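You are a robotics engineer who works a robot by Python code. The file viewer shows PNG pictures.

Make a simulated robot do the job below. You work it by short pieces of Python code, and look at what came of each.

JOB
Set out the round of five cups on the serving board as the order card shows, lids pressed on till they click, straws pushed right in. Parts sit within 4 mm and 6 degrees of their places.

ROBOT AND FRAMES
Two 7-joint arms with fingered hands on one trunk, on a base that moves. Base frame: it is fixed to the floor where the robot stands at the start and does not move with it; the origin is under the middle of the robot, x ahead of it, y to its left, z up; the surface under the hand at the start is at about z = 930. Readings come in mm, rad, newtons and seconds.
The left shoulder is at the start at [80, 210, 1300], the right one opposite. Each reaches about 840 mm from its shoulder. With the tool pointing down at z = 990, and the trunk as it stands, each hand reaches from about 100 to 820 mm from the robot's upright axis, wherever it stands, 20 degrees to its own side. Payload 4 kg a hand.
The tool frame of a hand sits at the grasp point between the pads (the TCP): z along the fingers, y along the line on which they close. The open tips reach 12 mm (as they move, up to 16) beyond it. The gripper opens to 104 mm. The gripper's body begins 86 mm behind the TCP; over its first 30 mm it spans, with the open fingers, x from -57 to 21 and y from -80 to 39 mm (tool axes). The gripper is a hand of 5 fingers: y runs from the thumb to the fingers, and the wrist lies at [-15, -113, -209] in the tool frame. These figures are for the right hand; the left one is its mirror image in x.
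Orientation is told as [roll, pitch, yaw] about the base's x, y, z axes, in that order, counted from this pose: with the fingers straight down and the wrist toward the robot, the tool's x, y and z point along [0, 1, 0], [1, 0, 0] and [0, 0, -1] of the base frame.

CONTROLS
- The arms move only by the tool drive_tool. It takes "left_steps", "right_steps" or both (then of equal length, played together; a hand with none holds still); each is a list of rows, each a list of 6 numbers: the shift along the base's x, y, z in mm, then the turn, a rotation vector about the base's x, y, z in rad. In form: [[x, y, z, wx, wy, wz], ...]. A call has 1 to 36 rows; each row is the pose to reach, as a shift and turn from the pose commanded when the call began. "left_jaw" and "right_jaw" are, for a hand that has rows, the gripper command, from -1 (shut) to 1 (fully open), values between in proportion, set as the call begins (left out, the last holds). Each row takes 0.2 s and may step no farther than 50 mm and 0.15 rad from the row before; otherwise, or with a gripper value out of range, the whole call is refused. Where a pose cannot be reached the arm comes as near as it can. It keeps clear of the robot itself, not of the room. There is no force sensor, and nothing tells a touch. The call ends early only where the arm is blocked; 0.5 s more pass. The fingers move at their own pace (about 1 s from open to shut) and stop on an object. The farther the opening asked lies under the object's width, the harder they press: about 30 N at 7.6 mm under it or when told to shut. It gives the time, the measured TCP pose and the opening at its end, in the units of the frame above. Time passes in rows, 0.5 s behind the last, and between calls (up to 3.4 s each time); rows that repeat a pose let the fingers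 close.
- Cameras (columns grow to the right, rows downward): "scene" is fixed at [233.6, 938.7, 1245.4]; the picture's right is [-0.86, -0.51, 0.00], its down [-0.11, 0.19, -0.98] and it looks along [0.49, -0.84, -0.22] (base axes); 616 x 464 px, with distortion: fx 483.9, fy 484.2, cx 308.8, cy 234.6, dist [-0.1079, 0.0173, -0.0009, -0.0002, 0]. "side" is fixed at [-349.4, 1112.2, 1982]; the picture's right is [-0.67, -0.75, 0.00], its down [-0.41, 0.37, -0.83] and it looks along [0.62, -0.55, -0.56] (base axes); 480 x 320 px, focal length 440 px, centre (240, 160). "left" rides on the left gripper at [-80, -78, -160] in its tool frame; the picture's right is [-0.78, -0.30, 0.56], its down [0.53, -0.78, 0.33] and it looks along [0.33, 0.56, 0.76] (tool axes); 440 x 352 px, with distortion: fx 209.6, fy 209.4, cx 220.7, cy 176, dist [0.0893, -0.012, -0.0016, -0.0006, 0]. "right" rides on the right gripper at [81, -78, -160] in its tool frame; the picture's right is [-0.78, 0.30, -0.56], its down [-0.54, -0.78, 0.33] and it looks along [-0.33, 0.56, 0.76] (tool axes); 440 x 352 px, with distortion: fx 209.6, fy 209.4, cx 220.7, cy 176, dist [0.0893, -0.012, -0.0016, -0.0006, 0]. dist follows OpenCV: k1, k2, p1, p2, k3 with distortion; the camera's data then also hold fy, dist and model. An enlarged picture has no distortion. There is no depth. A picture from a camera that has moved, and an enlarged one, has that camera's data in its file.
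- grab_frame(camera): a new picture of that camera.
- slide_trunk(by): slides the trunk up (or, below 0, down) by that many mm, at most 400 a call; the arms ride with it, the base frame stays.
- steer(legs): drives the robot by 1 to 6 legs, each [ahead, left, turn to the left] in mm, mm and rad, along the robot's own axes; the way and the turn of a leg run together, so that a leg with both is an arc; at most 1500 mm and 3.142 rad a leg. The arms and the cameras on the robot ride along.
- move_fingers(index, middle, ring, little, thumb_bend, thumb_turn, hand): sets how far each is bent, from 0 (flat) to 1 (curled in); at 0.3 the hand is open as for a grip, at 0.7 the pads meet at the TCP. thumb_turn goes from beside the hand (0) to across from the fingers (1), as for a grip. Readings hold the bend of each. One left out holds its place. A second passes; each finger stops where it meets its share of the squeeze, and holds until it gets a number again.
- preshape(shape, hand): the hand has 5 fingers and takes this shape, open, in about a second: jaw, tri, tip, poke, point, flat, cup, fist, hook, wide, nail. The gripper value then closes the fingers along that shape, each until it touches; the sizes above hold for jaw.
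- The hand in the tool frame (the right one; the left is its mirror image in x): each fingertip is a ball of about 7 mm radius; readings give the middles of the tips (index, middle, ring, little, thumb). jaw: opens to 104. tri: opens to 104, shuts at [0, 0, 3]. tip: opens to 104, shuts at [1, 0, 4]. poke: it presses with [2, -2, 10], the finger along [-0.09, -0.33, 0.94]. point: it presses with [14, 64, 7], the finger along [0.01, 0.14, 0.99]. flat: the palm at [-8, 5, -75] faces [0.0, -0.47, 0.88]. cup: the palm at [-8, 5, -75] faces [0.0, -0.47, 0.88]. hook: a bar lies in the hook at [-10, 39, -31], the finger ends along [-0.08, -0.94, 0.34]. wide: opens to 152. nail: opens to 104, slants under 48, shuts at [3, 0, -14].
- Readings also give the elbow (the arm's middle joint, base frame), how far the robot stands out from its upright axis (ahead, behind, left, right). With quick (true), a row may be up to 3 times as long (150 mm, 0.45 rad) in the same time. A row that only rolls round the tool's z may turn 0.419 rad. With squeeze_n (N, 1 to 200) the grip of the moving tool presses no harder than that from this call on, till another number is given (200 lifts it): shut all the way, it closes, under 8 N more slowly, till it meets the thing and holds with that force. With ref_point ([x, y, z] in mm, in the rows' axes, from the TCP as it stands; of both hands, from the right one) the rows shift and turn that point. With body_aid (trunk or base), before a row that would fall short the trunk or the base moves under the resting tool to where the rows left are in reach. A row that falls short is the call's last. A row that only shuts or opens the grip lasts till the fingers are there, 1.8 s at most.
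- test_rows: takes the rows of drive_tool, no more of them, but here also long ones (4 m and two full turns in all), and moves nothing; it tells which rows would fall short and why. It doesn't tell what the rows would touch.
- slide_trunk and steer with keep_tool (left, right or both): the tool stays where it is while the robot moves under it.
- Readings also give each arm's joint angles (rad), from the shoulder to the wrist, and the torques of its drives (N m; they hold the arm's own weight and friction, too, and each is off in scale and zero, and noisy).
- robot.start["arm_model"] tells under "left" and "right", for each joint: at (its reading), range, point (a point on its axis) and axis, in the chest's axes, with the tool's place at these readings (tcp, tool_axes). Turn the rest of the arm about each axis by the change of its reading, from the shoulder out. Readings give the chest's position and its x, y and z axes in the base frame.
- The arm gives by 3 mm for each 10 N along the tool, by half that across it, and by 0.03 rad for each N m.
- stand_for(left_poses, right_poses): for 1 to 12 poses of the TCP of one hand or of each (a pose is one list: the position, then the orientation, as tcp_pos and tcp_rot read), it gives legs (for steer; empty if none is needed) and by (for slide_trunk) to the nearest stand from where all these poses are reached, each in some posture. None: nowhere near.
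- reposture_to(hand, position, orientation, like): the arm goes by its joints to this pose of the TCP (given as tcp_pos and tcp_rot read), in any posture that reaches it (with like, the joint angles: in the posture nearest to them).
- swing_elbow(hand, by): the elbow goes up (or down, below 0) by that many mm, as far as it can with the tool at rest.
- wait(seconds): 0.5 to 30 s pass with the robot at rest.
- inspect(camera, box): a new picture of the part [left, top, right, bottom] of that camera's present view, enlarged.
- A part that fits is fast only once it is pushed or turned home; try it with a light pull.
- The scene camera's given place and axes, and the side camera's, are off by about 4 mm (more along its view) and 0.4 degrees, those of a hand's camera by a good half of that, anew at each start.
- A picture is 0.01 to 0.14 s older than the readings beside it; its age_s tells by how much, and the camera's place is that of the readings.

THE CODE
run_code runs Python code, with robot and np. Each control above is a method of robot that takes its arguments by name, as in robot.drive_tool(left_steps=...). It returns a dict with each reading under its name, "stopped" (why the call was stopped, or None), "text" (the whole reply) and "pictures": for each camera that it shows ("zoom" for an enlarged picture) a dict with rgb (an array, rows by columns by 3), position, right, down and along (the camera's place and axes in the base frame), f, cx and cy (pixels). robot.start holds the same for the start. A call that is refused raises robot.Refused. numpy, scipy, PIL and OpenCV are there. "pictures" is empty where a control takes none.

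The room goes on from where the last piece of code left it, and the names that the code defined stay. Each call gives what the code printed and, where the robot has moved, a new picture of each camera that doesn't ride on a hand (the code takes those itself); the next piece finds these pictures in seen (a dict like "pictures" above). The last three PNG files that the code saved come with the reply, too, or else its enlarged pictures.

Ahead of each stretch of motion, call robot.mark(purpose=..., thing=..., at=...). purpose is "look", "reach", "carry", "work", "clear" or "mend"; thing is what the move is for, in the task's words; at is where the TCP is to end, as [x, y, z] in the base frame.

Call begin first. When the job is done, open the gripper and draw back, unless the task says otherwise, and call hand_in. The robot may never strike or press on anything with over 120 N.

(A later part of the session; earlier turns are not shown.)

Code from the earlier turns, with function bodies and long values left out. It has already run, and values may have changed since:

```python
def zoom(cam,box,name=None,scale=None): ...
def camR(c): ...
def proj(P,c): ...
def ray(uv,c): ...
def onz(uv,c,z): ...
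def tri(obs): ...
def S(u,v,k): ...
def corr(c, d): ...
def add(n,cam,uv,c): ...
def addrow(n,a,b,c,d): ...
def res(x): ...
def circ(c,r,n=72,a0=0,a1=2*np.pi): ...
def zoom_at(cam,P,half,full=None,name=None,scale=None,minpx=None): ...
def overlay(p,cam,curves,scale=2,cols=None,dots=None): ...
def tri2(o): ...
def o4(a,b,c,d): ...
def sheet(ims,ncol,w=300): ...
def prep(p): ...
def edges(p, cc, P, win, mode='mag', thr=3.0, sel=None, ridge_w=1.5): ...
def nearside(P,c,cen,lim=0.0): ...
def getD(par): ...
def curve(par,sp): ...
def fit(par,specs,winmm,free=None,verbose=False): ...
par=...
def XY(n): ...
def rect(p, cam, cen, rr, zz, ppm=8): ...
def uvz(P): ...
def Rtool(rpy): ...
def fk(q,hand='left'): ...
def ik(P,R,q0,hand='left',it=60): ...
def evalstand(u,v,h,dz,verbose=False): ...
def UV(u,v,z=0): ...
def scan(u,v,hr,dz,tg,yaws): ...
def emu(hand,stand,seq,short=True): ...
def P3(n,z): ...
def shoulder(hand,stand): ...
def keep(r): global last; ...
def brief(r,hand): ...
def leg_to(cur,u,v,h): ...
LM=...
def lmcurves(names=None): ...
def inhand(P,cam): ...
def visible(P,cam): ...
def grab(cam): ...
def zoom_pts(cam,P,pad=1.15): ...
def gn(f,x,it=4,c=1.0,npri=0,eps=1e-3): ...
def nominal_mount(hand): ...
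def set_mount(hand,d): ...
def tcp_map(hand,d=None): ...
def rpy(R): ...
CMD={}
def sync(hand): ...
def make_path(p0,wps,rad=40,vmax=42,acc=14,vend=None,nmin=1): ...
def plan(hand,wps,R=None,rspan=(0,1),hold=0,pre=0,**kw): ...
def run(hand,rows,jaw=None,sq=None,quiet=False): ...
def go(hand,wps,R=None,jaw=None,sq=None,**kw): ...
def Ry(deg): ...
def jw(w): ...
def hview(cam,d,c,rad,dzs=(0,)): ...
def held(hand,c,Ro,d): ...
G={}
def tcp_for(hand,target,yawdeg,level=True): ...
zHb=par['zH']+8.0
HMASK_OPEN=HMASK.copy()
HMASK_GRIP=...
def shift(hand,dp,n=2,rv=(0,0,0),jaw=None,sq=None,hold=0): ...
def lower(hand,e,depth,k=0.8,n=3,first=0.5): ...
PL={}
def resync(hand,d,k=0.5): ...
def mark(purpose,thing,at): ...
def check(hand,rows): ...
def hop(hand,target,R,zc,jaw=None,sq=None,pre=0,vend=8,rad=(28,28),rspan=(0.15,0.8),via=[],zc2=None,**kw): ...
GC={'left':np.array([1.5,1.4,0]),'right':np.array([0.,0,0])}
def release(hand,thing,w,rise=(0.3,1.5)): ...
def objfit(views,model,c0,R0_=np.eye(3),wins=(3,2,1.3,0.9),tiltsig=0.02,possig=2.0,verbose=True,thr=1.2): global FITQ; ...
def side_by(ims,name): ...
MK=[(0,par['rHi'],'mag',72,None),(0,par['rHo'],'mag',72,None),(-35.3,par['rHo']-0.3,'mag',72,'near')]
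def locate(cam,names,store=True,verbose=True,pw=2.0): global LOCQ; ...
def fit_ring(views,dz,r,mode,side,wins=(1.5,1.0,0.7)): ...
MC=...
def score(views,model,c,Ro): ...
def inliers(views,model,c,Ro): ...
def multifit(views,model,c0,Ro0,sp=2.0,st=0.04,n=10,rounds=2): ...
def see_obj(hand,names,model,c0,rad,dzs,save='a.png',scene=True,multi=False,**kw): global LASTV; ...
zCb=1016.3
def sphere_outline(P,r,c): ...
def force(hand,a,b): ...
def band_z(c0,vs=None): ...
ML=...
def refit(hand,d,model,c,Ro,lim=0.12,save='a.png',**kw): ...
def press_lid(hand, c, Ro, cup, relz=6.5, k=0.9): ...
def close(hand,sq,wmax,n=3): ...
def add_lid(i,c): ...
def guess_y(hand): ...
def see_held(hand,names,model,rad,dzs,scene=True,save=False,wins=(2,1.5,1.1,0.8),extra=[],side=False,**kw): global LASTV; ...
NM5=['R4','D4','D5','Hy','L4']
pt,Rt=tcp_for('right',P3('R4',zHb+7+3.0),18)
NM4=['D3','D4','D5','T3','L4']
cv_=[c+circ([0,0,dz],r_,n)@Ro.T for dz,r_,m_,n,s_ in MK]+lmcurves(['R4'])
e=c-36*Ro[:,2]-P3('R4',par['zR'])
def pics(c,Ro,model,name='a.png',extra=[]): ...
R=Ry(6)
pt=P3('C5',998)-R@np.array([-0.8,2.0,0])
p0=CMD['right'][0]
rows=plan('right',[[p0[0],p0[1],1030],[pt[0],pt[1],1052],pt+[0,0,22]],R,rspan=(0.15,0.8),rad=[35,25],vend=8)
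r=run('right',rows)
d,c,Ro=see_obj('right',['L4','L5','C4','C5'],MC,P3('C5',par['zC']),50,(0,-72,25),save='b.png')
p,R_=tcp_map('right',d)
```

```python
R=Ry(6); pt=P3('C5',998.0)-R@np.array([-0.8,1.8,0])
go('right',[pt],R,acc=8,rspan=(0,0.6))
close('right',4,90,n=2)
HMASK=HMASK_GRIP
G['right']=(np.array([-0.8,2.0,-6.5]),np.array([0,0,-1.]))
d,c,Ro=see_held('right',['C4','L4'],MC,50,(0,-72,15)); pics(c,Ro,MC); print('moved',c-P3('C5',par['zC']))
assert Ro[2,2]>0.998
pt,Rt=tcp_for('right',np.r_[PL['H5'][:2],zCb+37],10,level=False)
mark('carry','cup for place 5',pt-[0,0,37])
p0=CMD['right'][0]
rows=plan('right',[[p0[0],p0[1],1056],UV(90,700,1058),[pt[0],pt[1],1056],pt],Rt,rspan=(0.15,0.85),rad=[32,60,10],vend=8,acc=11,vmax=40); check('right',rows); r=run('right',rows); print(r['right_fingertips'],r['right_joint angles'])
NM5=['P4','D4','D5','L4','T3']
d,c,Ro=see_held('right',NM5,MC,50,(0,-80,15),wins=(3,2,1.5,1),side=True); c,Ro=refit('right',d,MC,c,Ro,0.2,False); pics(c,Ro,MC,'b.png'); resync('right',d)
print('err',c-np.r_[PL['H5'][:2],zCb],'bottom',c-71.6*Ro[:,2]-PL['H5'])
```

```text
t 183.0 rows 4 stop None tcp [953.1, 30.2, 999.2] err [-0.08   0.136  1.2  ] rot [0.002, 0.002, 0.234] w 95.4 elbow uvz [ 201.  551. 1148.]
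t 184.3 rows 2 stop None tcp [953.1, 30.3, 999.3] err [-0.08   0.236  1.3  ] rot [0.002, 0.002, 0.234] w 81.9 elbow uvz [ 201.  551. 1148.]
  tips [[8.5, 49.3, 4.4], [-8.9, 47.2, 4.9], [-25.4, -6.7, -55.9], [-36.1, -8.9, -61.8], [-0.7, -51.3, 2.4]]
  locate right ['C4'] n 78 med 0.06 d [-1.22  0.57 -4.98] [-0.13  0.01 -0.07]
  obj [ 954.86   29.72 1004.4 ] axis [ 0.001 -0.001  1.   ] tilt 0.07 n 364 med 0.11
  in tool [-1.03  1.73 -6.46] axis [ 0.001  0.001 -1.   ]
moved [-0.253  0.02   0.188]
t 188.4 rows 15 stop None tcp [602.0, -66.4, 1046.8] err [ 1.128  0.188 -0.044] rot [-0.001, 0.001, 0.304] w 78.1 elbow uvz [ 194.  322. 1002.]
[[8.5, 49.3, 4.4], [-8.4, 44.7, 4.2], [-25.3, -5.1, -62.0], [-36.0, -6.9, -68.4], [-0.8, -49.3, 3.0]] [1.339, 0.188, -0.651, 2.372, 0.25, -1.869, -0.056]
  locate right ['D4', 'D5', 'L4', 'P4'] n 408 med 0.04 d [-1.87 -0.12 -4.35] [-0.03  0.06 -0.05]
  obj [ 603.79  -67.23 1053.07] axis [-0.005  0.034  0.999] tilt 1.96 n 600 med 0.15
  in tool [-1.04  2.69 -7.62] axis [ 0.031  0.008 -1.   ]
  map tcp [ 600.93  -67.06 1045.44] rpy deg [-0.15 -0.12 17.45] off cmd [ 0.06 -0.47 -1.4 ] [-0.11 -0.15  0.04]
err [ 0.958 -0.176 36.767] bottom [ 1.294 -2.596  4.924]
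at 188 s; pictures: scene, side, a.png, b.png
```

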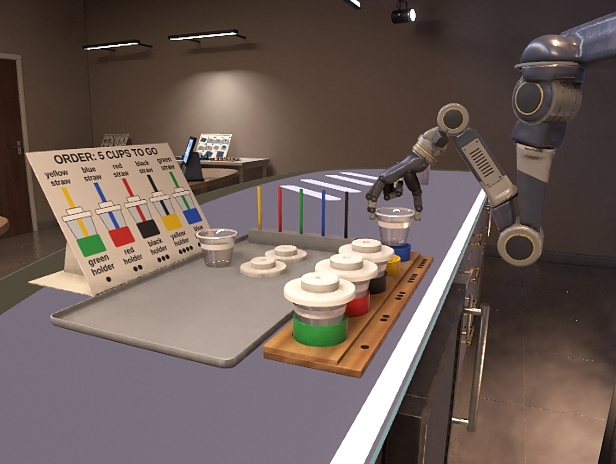

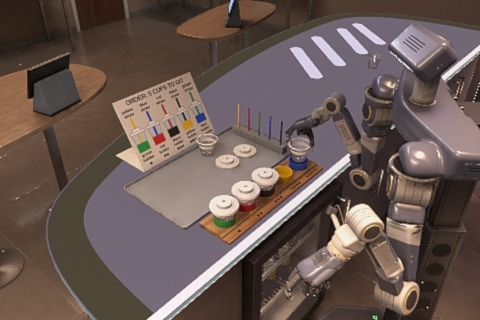

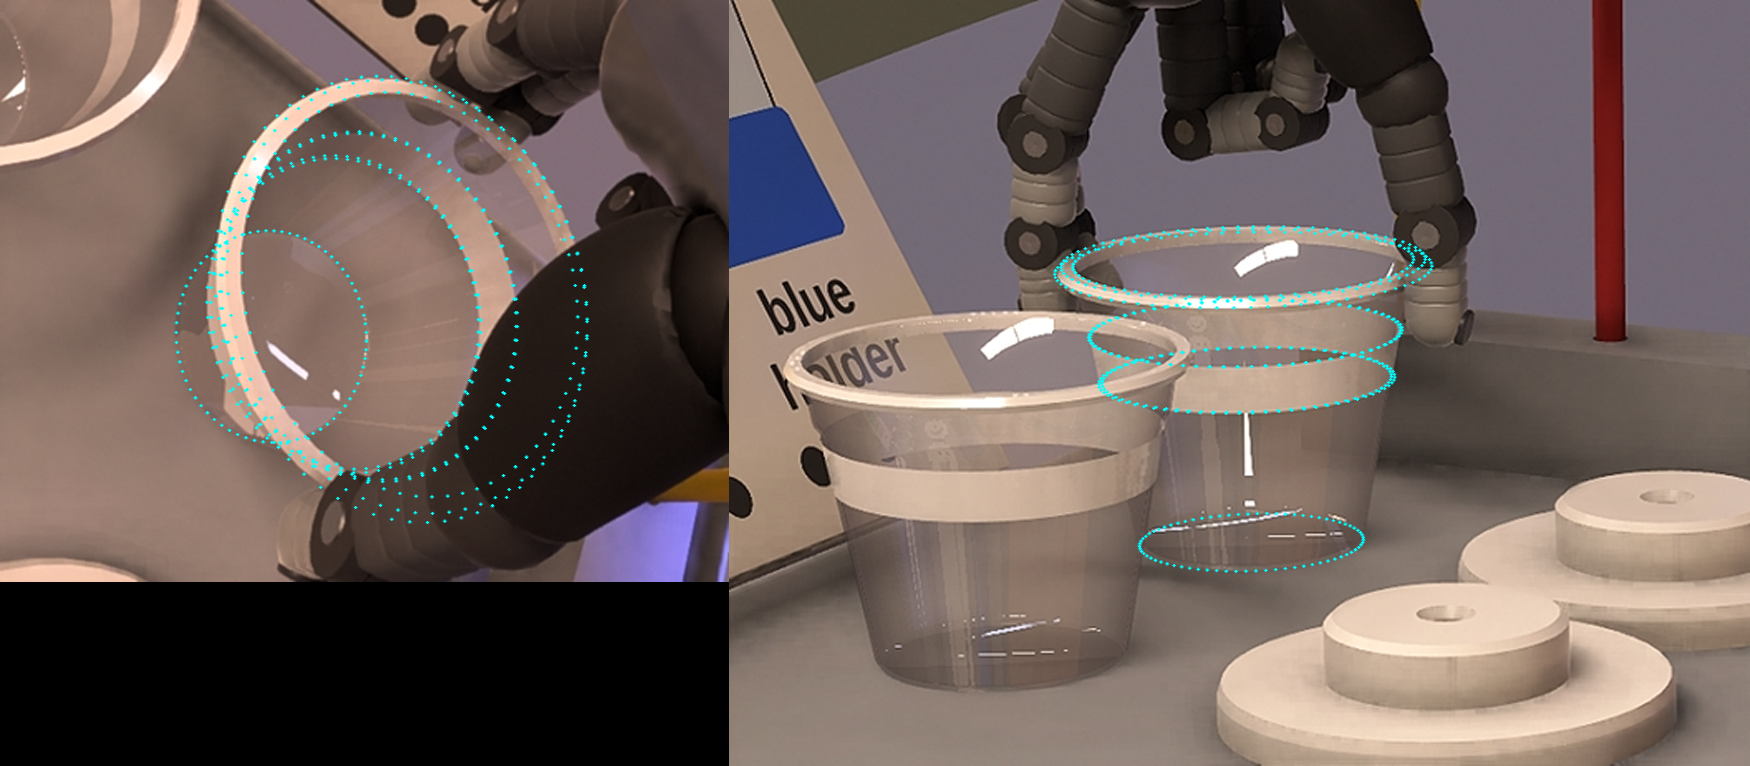

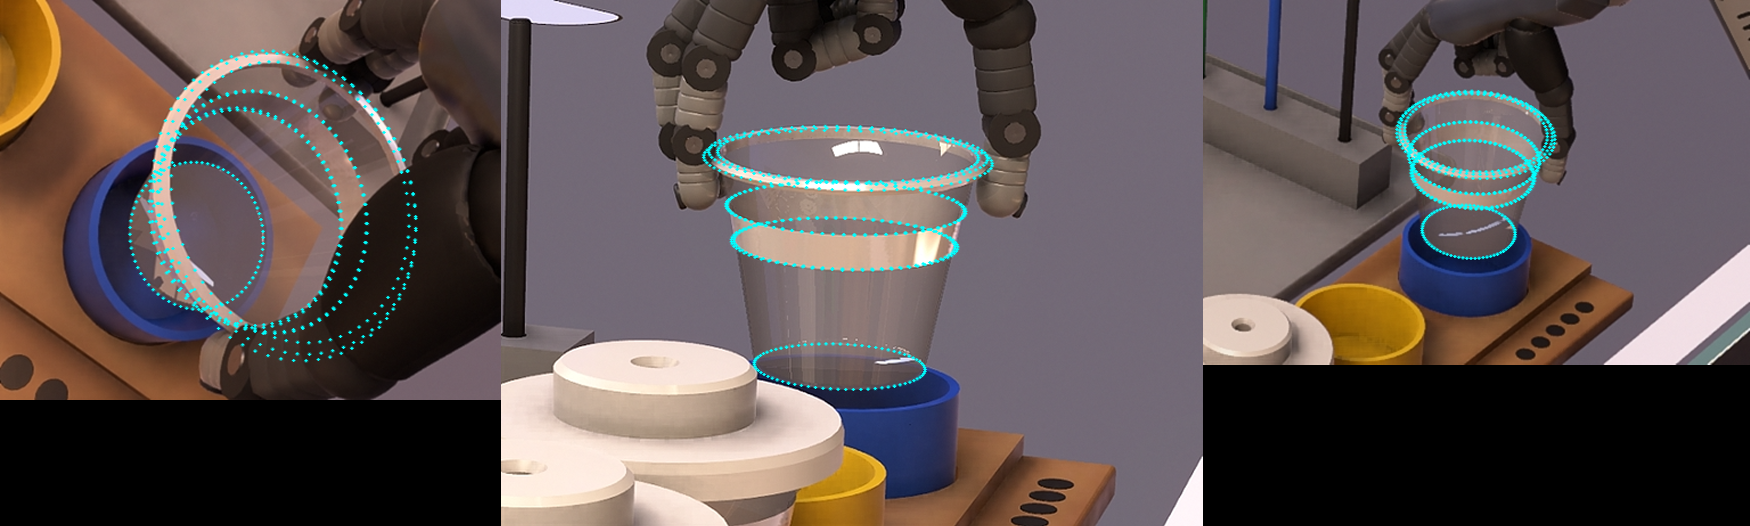

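```python
pt,Rt=tcp_for('right',np.r_[(PL['H5'][:2]+XY('R5'))/2,zCb-0.3],10)
rows=plan('right',[pt+[0,0,25],pt],Rt,rspan=(0,0.5),rad=10,acc=7,vend=4); check('right',rows); r=run('right',rows)
d,c,Ro=see_held('right',NM5,MC[:-1],50,(0,-40,15),wins=(2,1.5,1),side=True); resync('right',d); pics(c,Ro,MC[:-1],'c.png')
print('err',c-P3('R5',zCb)); assert abs(c[2]-zCb)<1.5 and Ro[2,2]>0.999
r=release('right','cup in place 5',104,rise=(0.1,0.4,3,13,26,33))
HMASK=HMASK_OPEN
d,c,Ro=see_obj('right',NM5,MC[:-1],c,50,(0,-40,15),save='a.png'); resync('right',d,0.3)
print('cup - recess',c-P3('R5',zCb)); assert abs(c[2]-zCb)<1 and Ro[2,2]>0.9995
PL['C5']=c.copy()
R=Ry(8); pt=P3('L5',956.6)-R@np.array([-0.8,1.0,0])
mark('reach','lid for place 5',pt)
rows=plan('right',[UV(92,690,1046),[pt[0],pt[1],1040],pt],R,rspan=(0.1,0.75),rad=[60,60],vend=7); check('right',rows); r=run('right',rows,jaw=jw(68))
HMASK=HMASK_GRIP
d,c,Ro=see_obj('right',['L4','C4','L5'],ML,P3('L5',par['zL']),55,(0,-24,25),save='b.png')
p,R_=tcp_map('right',d); print('lid in tool',R_.T@(c-p),r['right_fingertips'])
```

```text
t 190.1 rows 6 stop None tcp [600.2, -65.2, 1010.1] err [0.325 1.667 1.7  ] rot [0.028, -0.006, 0.304] w 79.7 elbow uvz [ 156.  271. 1000.]
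  locate right ['D4', 'D5', 'L4', 'P4'] n 405 med 0.04 d [-1.01 -0.73 -4.54] [-0.01  0.12 -0.04]
  obj [ 601.99  -66.95 1016.6 ] axis [-0.004  0.001  1.   ] tilt 0.24 n 526 med 0.15
  in tool [-0.93  2.59 -7.78] axis [ 0.03   0.007 -1.   ]
  map tcp [ 599.26  -66.6  1008.83] rpy deg [ 1.59 -0.58 17.39] off cmd [-0.62  0.26  0.43] [-0.14 -0.19 -0.02]
err [-0.709  0.591  0.304]
  locate right ['D4', 'D5', 'L4', 'P4'] n 407 med 0.04 d [-1.56  0.43 -3.67] [-0.01  0.13 -0.02]
  obj [ 602.39  -66.84 1016.45] axis [-0.  0.  1.] tilt 0.03 n 332 med 0.07
  map tcp [ 598.11  -68.44 1041.06] rpy deg [ 2.03 -0.43 17.32] off cmd [-1.46 -1.7  -0.55] [ 0.31  0.18 -0.08]
cup - recess [-0.313  0.699  0.152]
t 196.2 rows 12 stop None tcp [840.2, 16.6, 959.0] err [1.801 1.214 2.4  ] rot [0.001, 0.002, 0.271] w 69.8 elbow uvz [ 233.  463. 1058.]
  locate right ['C4', 'L4', 'L5'] n 136 med 0.04 d [-0.76  0.24 -5.37] [-0.09  0.04 -0.05]
  obj [839.49  14.84 956.59] axis [0.001 0.    1.   ] tilt 0.04 n 469 med 0.06
lid in tool [-1.579  0.208  1.123] [[9.0, 40.6, 3.3], [-9.7, 41.0, 4.6], [-24.8, -7.5, -56.3], [-36.7, -8.5, -62.4], [-0.4, -41.8, 3.4]]
at 196 s; pictures: scene, side, c.png, a.png, b.png
```

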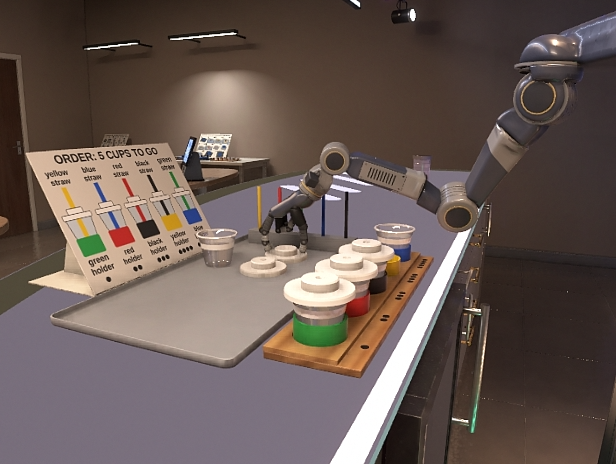

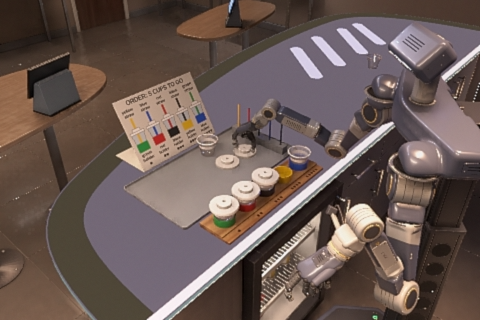

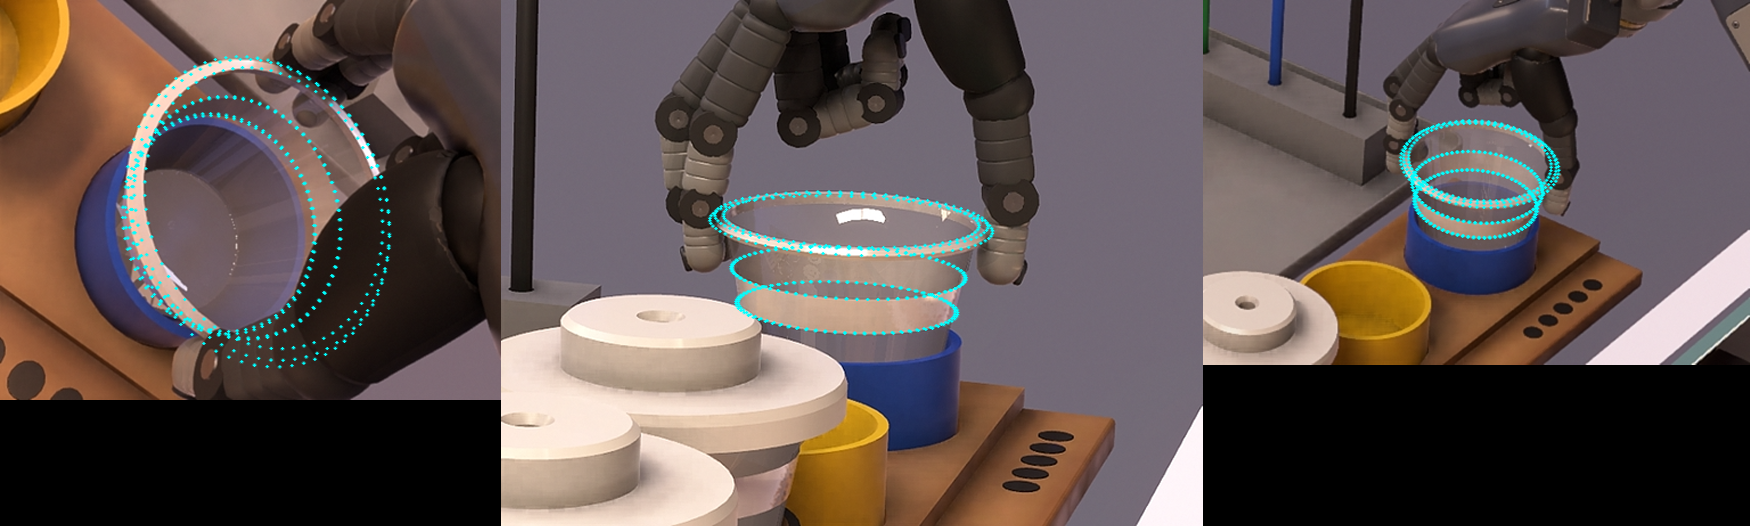

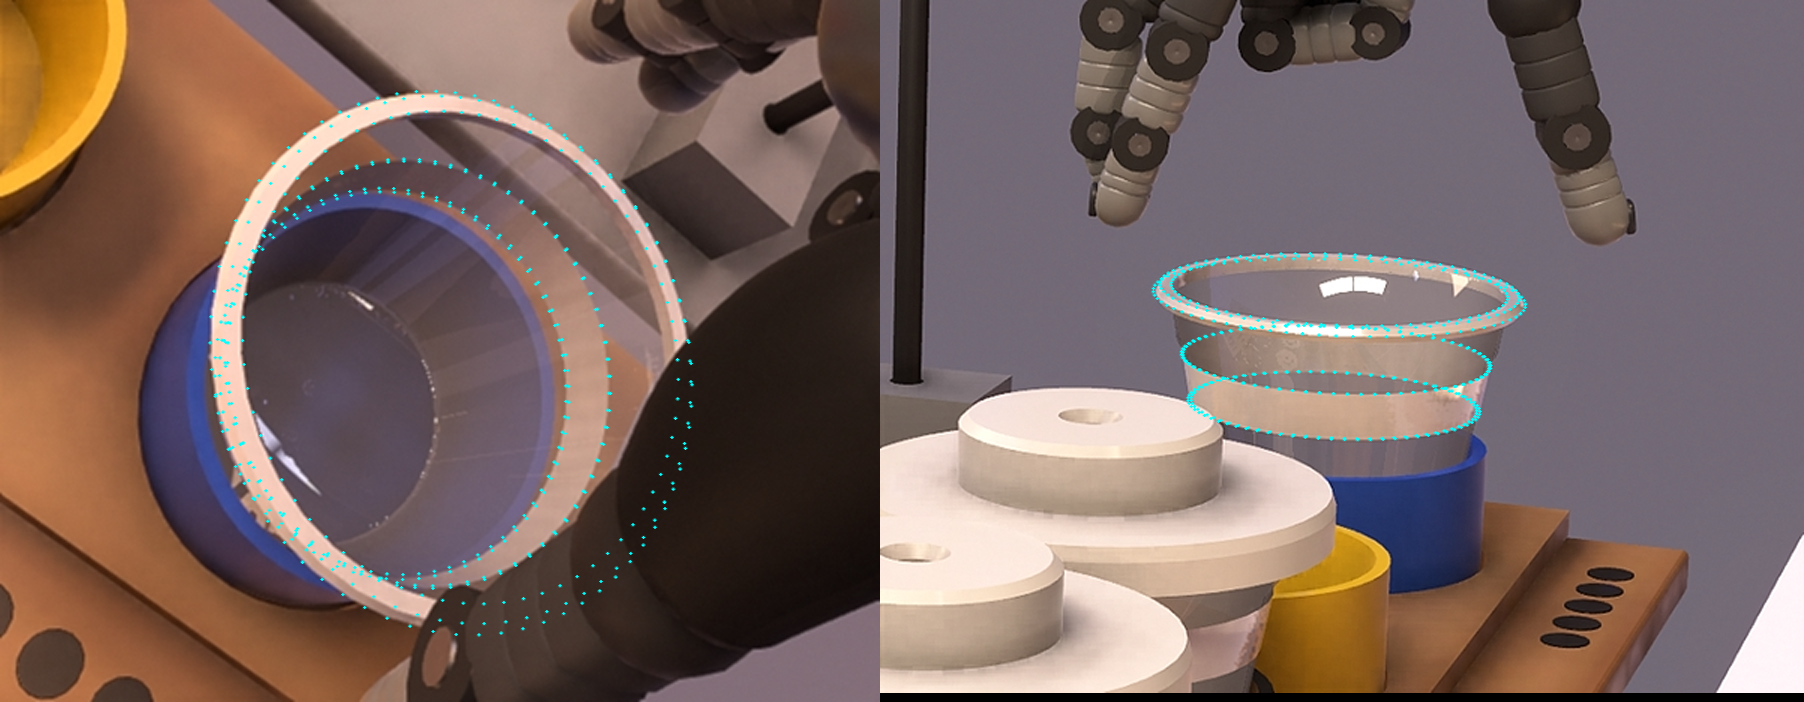

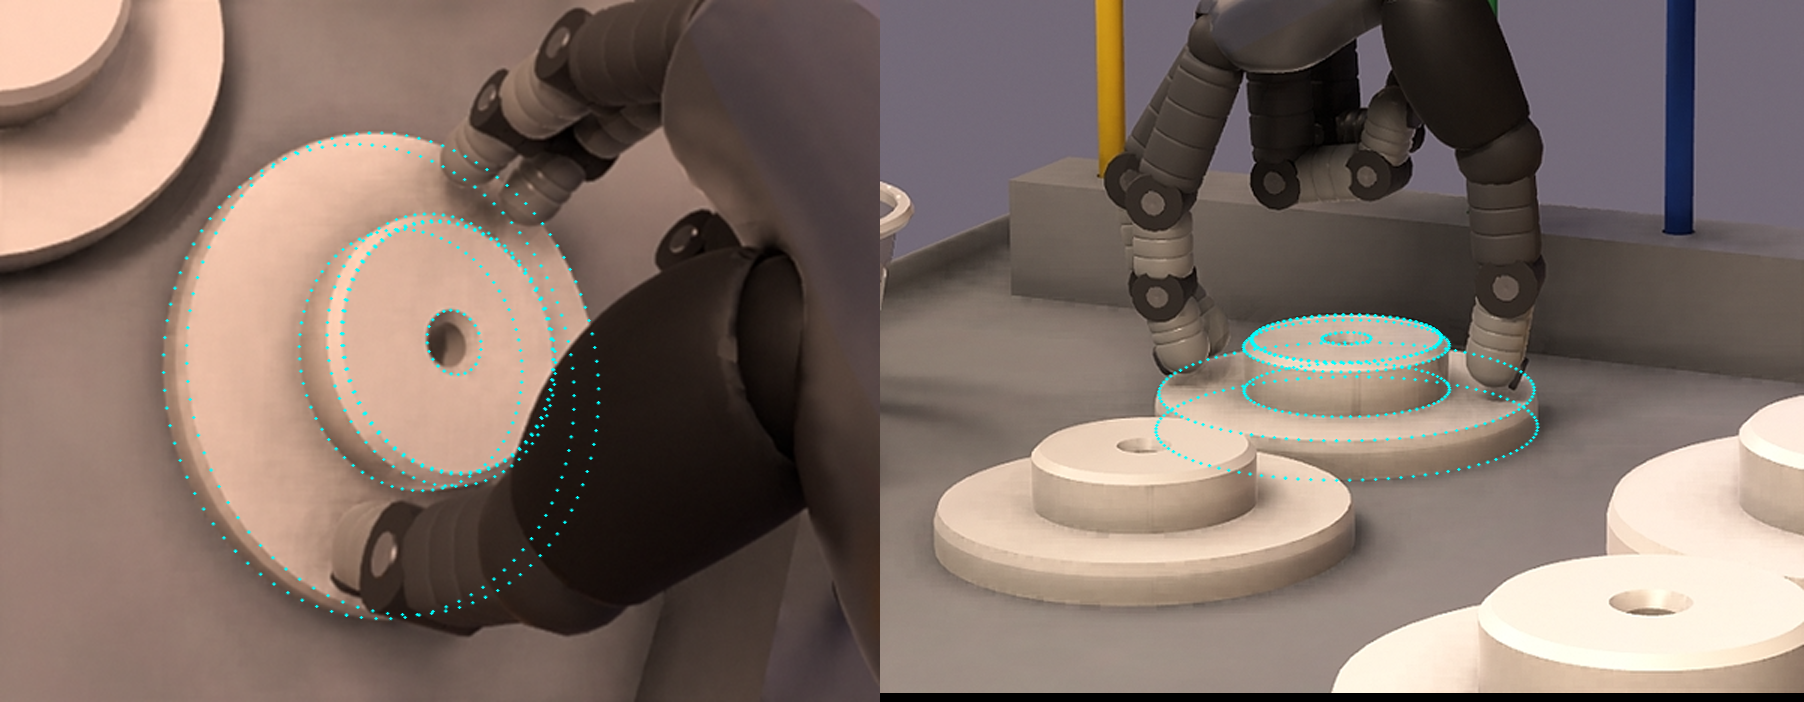

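```python
def close(hand,sq,wmax,n=3,dp=(0,0,0)):
    r=run(hand,[[float(a) for a in dp]+[0.]*3]*n,jaw=-1,sq=sq)
    for k in range(3):
        if r[hand+'_gripper_width']<=wmax: break
        r=keep(robot.wait(seconds=0.5)); print('  waited, w',r[hand+'_gripper_width'])
    print('  tips',r[hand+'_fingertips']); assert r[hand+'_gripper_width']<=wmax; return r
resync('right',d,0.4)
close('right',15,47,n=4,dp=(0,0,-1.3))
G['right']=(np.array([-1.2,guess_y('right')+0.8,-0.4]),np.array([0,0,-1.]))
d,c,Ro=see_held('right',['L4','C4'],ML,55,(0,-24,25)); c,Ro=refit('right',d,ML,c,Ro,0.12,False); pics(c,Ro,ML); print('moved',c-P3('L5',par['zL']))
assert Ro[2,2]>0.999 and FITQ<0.15
pt,Rt=tcp_for('right',np.r_[PL['C5'][:2],zCb+0.4+24+4.5],10)
mark('carry','lid for place 5',pt-[0,0,11])
hop('right',pt,Rt,1060,vend=6,rad=(58,18),via=[UV(92,690,1060)])
d,c,Ro=see_held('right',NM5,ML,55,(0,-45,15)); c,Ro=refit('right',d,ML,c,Ro,0.12,False); pics(c,Ro,ML,'b.png',[circ(PL['C5']+[0,0,-1.4],46.5)]); resync('right',d)
e=c-24*Ro[:,2]-PL['C5']; print('err',e)
```

```text
map tcp [838.87  16.3  957.71] rpy deg [ 0.14  0.03 15.55] off cmd [0.47 0.91 1.11] [0.13 0.06 0.14]
t 197.5 rows 4 stop None tcp [839.0, 15.8, 957.8] err [0.414 0.05  2.055] rot [0.001, 0.002, 0.273] w 48.5 elbow uvz [ 233.  463. 1058.]
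  waited, w 43.8
  tips [[8.9, 28.1, 3.9], [-9.4, 28.3, 4.2], [-25.5, -6.7, -60.0], [-36.0, -7.3, -65.8], [0.5, -32.2, 3.1]]
  locate right ['C4', 'L4'] n 103 med 0.04 d [-0.65 -0.71 -5.31] [-0.08  0.04 -0.01]
  obj [839.66  15.79 957.02] axis [ 0.001 -0.008  1.   ] tilt 0.44 n 446 med 0.06
  in tool [ 0.06  0.36 -0.19] axis [-0.006 -0.002 -1.   ]
moved [0.085 0.911 0.491]
t 201.3 rows 14 stop None tcp [602.0, -67.0, 1046.6] err [-0.064  0.007  1.592] rot [-0.006, 0.005, 0.304] w 43.4 elbow uvz [ 199.  318. 1003.]
  locate right ['D4', 'D5', 'L4', 'P4'] n 407 med 0.04 d [-1.64 -0.44 -3.99] [ 0.03  0.05 -0.15]
  obj [ 601.01  -66.77 1046.66] axis [-0.001  0.002  1.   ] tilt 0.13 n 470 med 0.05
  in tool [ 0.23  0.01 -0.06] axis [-0.005 -0.003 -1.   ]
  map tcp [ 601.08  -67.   1046.6 ] rpy deg [-0.41  0.16 17.48] off cmd [-0.99  0.01  1.59] [-0.09  0.04  0.07]
err [-1.354  0.015  6.205]
at 201 s; pictures: scene, side, a.png, b.png
```

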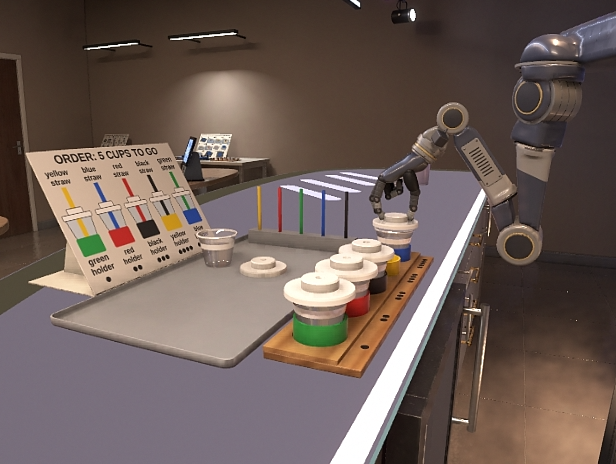

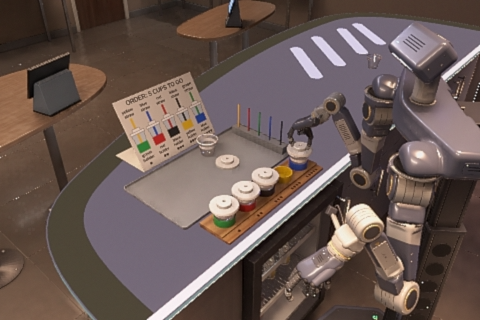

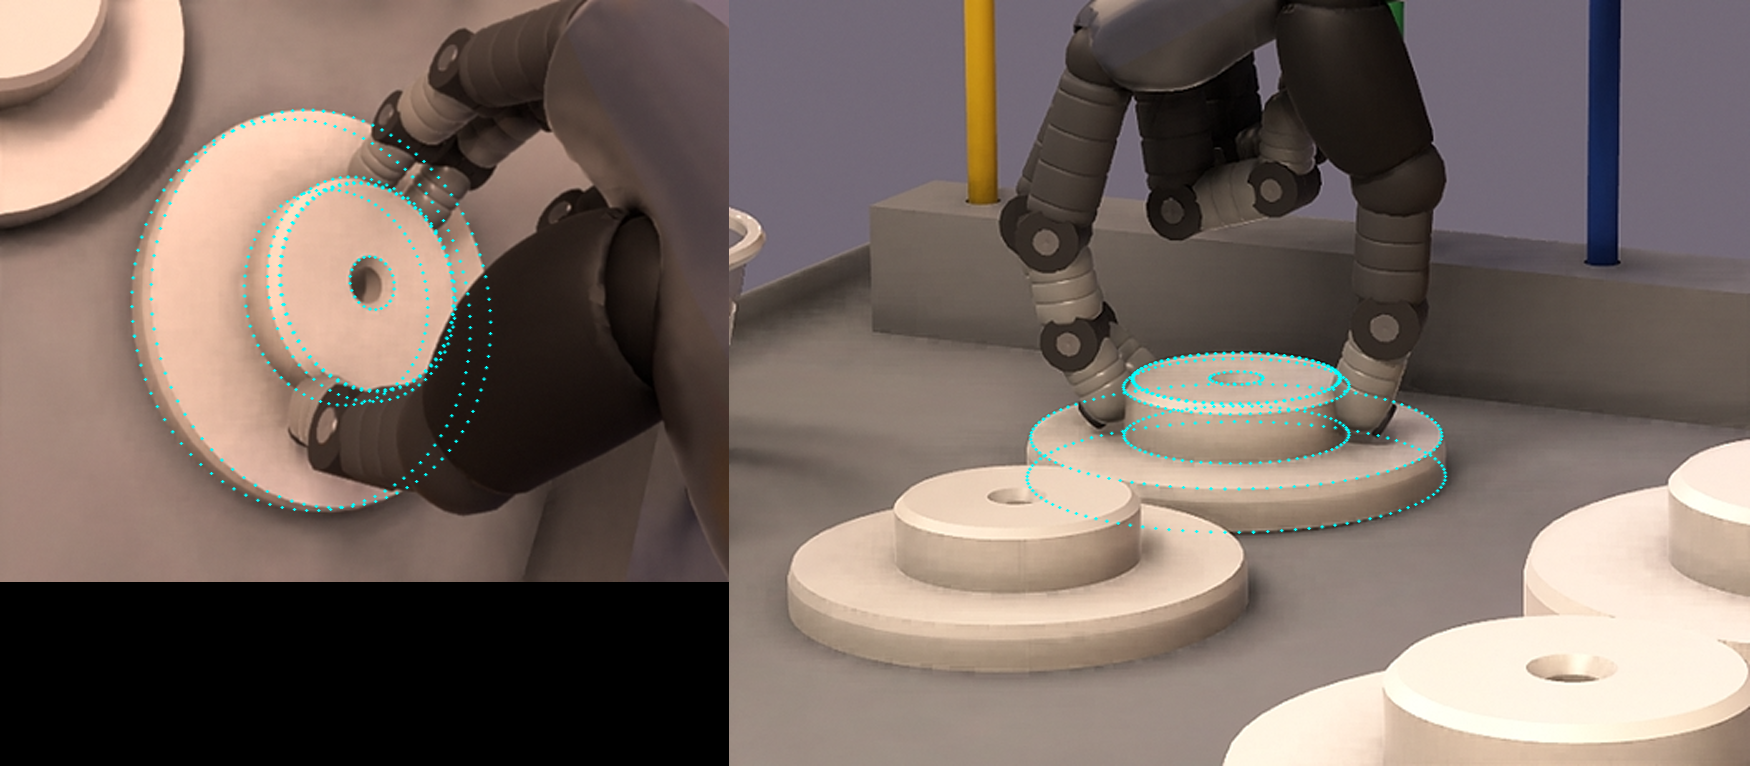

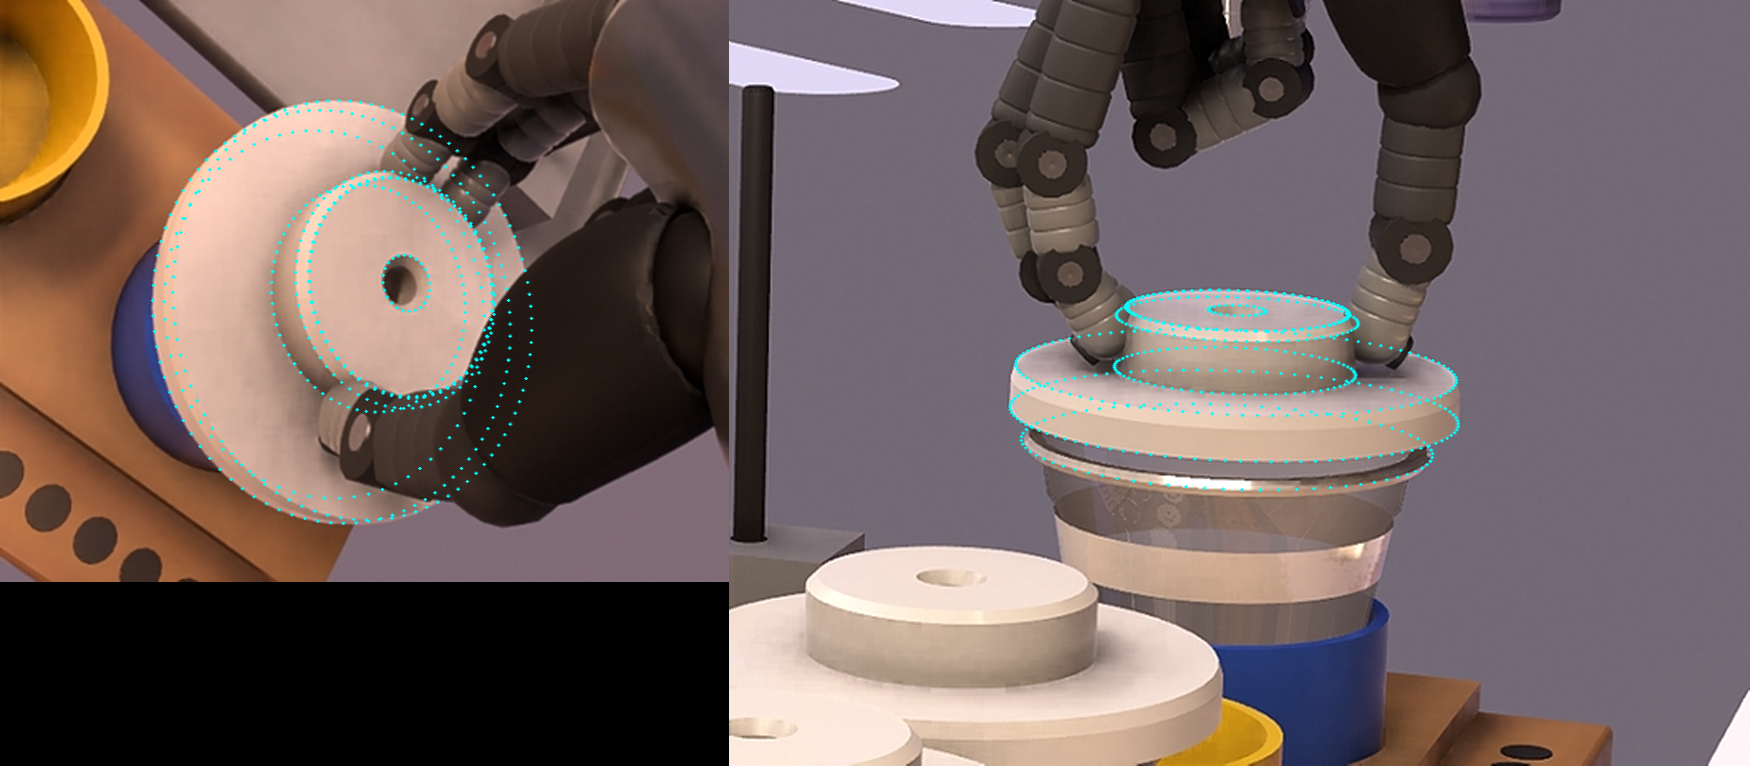

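```python
def lid_state(hand,names,cup,free,name):
    d,c,Ro=see_held(hand,names,ML,55,(0,-45,15)); c,Ro=refit(hand,d,ML,c,Ro,0.12,False); pics(c,Ro,ML,name)
    bz=band_z(np.r_[c[:2],cup[2]],LASTV[1][0]); loc=c[2]-cup[2]-bz[1]
    print('lid-cup',c-cup,'force',force(hand,free,last),'band',bz,'lid over cup %.2f'%loc); return d,c,Ro,bz[1],loc
free=last
mark('work','lid for place 5',np.r_[PL['C5'][:2],1033])
press_lid('right',c,Ro,PL['C5'],k=1.0)
d,c,Ro,bz,loc=lid_state('right',NM5,PL['C5'],free,'a.png')
assert c[2]-PL['C5'][2]<17.4
shift('right',[0,0,14.5],4)
d,c,Ro,bz,loc=lid_state('right',NM5,PL['C5'],free,'b.png')
```

```text
t 203.1 rows 7 stop None tcp [601.7, -65.1, 1032.7] err [-1.243  1.97  10.602] rot [-0.01, -0.011, 0.301] w 43.7 elbow uvz [ 179.  296. 1002.]
  locate right ['D4', 'D5', 'L4', 'P4'] n 399 med 0.04 d [-2.29  1.13 -4.68] [ 0.01  0.13 -0.04]
  obj [ 602.52  -66.4  1031.55] axis [-0.027  0.031  0.999] tilt 2.34 n 411 med 0.36
  in tool [-0.12  0.74 -0.41] axis [ 0.028 -0.004 -1.   ]
  scores [177, 177, 177, 177, 177, 135]
  obj [ 601.58  -66.26 1033.44] axis [-0.005 -0.003  1.   ] tilt 0.33 n 207 med 0.07
  scores [240, 240, 127, 126, 121, 118]
  obj [ 601.9   -66.94 1033.05] axis [-0.007 -0.001  1.   ] tilt 0.39 n 263 med 0.04
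  obj [ 601.69  -66.3  1033.19] axis [-0.007 -0.001  1.   ] tilt 0.38 n 469 med 0.05
  in tool [ 0.21 -0.   -2.06] axis [-0.009  0.006 -1.   ]
lid-cup [-0.698  0.543 16.738] force [ -0.3   0.5 -23.6] band (np.float64(28.9), np.float64(-0.8)) lid over cup 17.54
t 204.5 rows 4 stop None tcp [605.2, -65.9, 1037.8] err [2.257 1.17  1.202] rot [-0.008, 0.005, 0.306] w 43.2 elbow uvz [ 190.  308. 1000.]
  locate right ['D4', 'D5', 'L4', 'P4'] n 407 med 0.04 d [ 0.17  0.33 -4.63] [-0.06  0.11 -0.05]
  obj [ 603.25  -66.95 1037.27] axis [0.006 0.004 1.   ] tilt 0.43 n 461 med 0.06
  in tool [ 0.17 -0.19 -0.56] axis [-0.005  0.004 -1.   ]
lid-cup [ 0.862 -0.104 20.814] force [-1.  -0.2 -0.3] band (np.float64(31.5), np.float64(3.24)) lid over cup 17.57
at 204 s; pictures: scene, side, a.png, b.png
```

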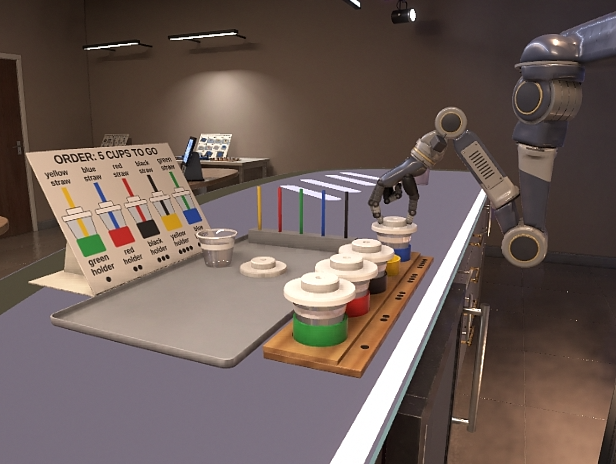

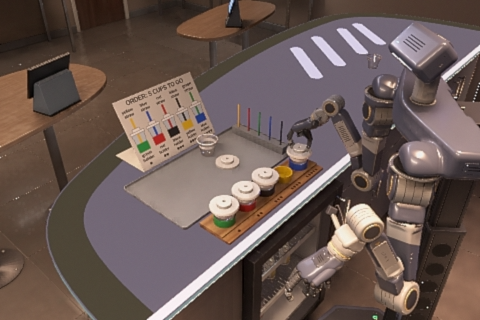

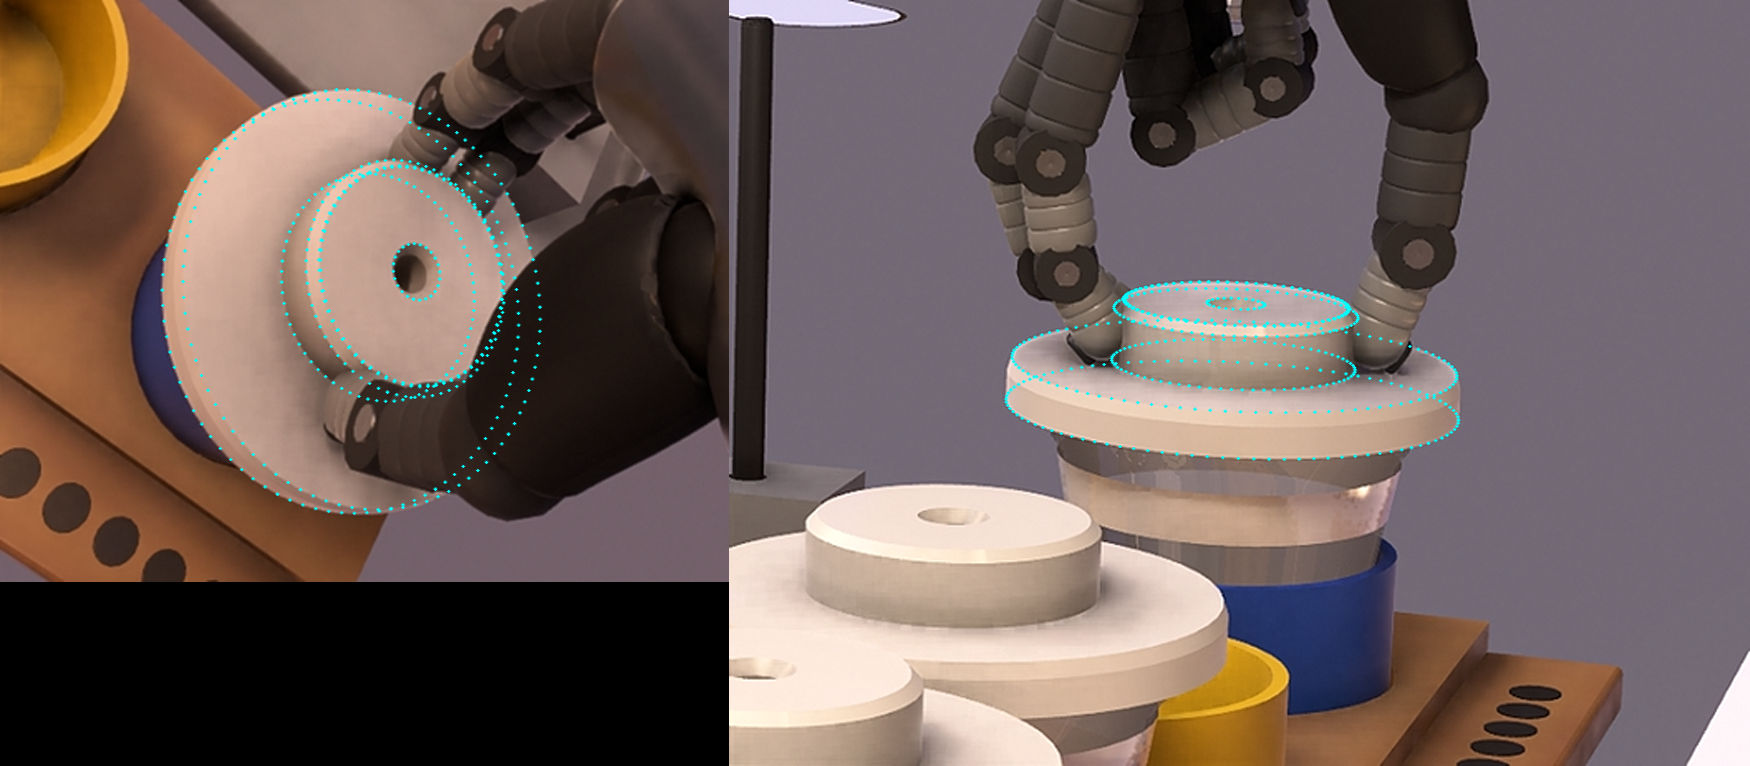

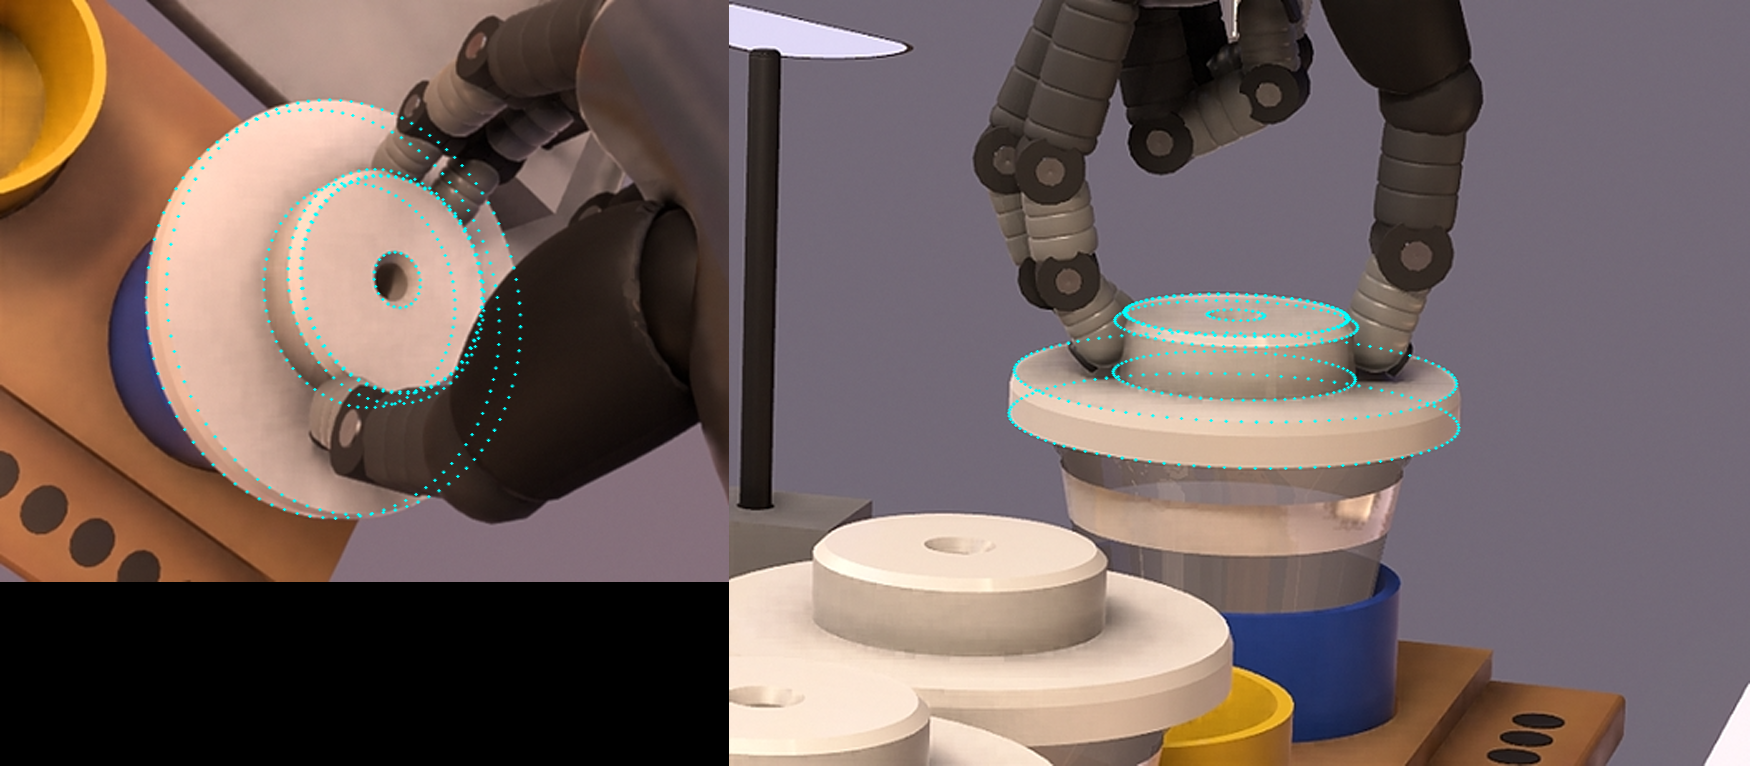

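```python
e=c-P3('R5',zCb+17.5)
shift('right',[-0.4*e[0],-0.4*e[1],-e[2]-0.4],1)
r=release('right','lid in place 5',104,rise=(0.1,0.5,3)); assert r['right_fingertips'][0][1]>50
HMASK=HMASK_OPEN
d,c,Ro=see_obj('right',NM5,ML,P3('R5',zCb+17.5),55,(0,-45,15),save=False); pics(c,Ro,ML); resync('right',d,0.4); print('lid',c-P3('R5',zCb)); PL['L5']=c.copy(); add_lid(5,c)
R=Ry(14); pt=P3('C4',998)-R@np.array([-0.8,2.0,0])
mark('reach','cup for place 4',pt)
hop('right',pt+[0,0,22],R,1062,rad=(20,25),rspan=(0.15,0.8),zc2=1050); print(last['right_joint angles'])
d,c,Ro=see_obj('right',['L4','C4'],MC,P3('C4',par['zC']),50,(0,-72,25),save='b.png'); print(c-P3('C4',par['zC']))
p,R_=tcp_map('right',d); print('cup in tool',R_.T@(c-p)); resync('right',d,0.6)
```

```text
t 205.2 rows 1 stop None tcp [603.0, -66.6, 1034.9] err [0.277 0.708 2.168] rot [-0.008, 0.003, 0.306] w 43.2 elbow uvz [188. 301. 999.]
  locate right ['D4', 'D5', 'L4', 'P4'] n 400 med 0.04 d [-1.84  0.47 -4.48] [-0.11  0.06 -0.07]
  obj [ 603.44  -66.69 1033.89] axis [ 0. -0.  1.] tilt 0.01 n 444 med 0.05
  map tcp [ 603.75  -67.54 1035.36] rpy deg [-0.4   0.15 17.48] off cmd [ 1.03 -0.23 -0.37] [-0.16 -0.03  0.03]
lid [ 0.744  0.852 17.593]
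t 212.1 rows 15 stop None tcp [939.7, 141.7, 1020.3] err [1.196 0.67  0.3  ] rot [0.002, 0.0, 0.376] w 101.4 elbow uvz [ 145.  573. 1184.]
[0.534, 1.218, -0.586, 0.548, 0.456, -1.042, 0.162]
  locate right ['C4', 'L4'] n 51 med 0.13 d [-0.07 -0.7  -5.06] [-0.07  0.04 -0.09]
  obj [ 941.73  139.61 1003.8 ] axis [-0.     0.001  1.   ] tilt 0.05 n 352 med 0.11
[ 1.076 -1.403 -0.413]
cup in tool [-0.325  1.268 17.132]
  map tcp [ 940.44  139.43 1020.93] rpy deg [ 0.07 -0.01 21.45] off cmd [ 1.93 -1.6   0.93] [0.07 0.01 0.04]
at 212 s; pictures: scene, side, a.png, b.png
```

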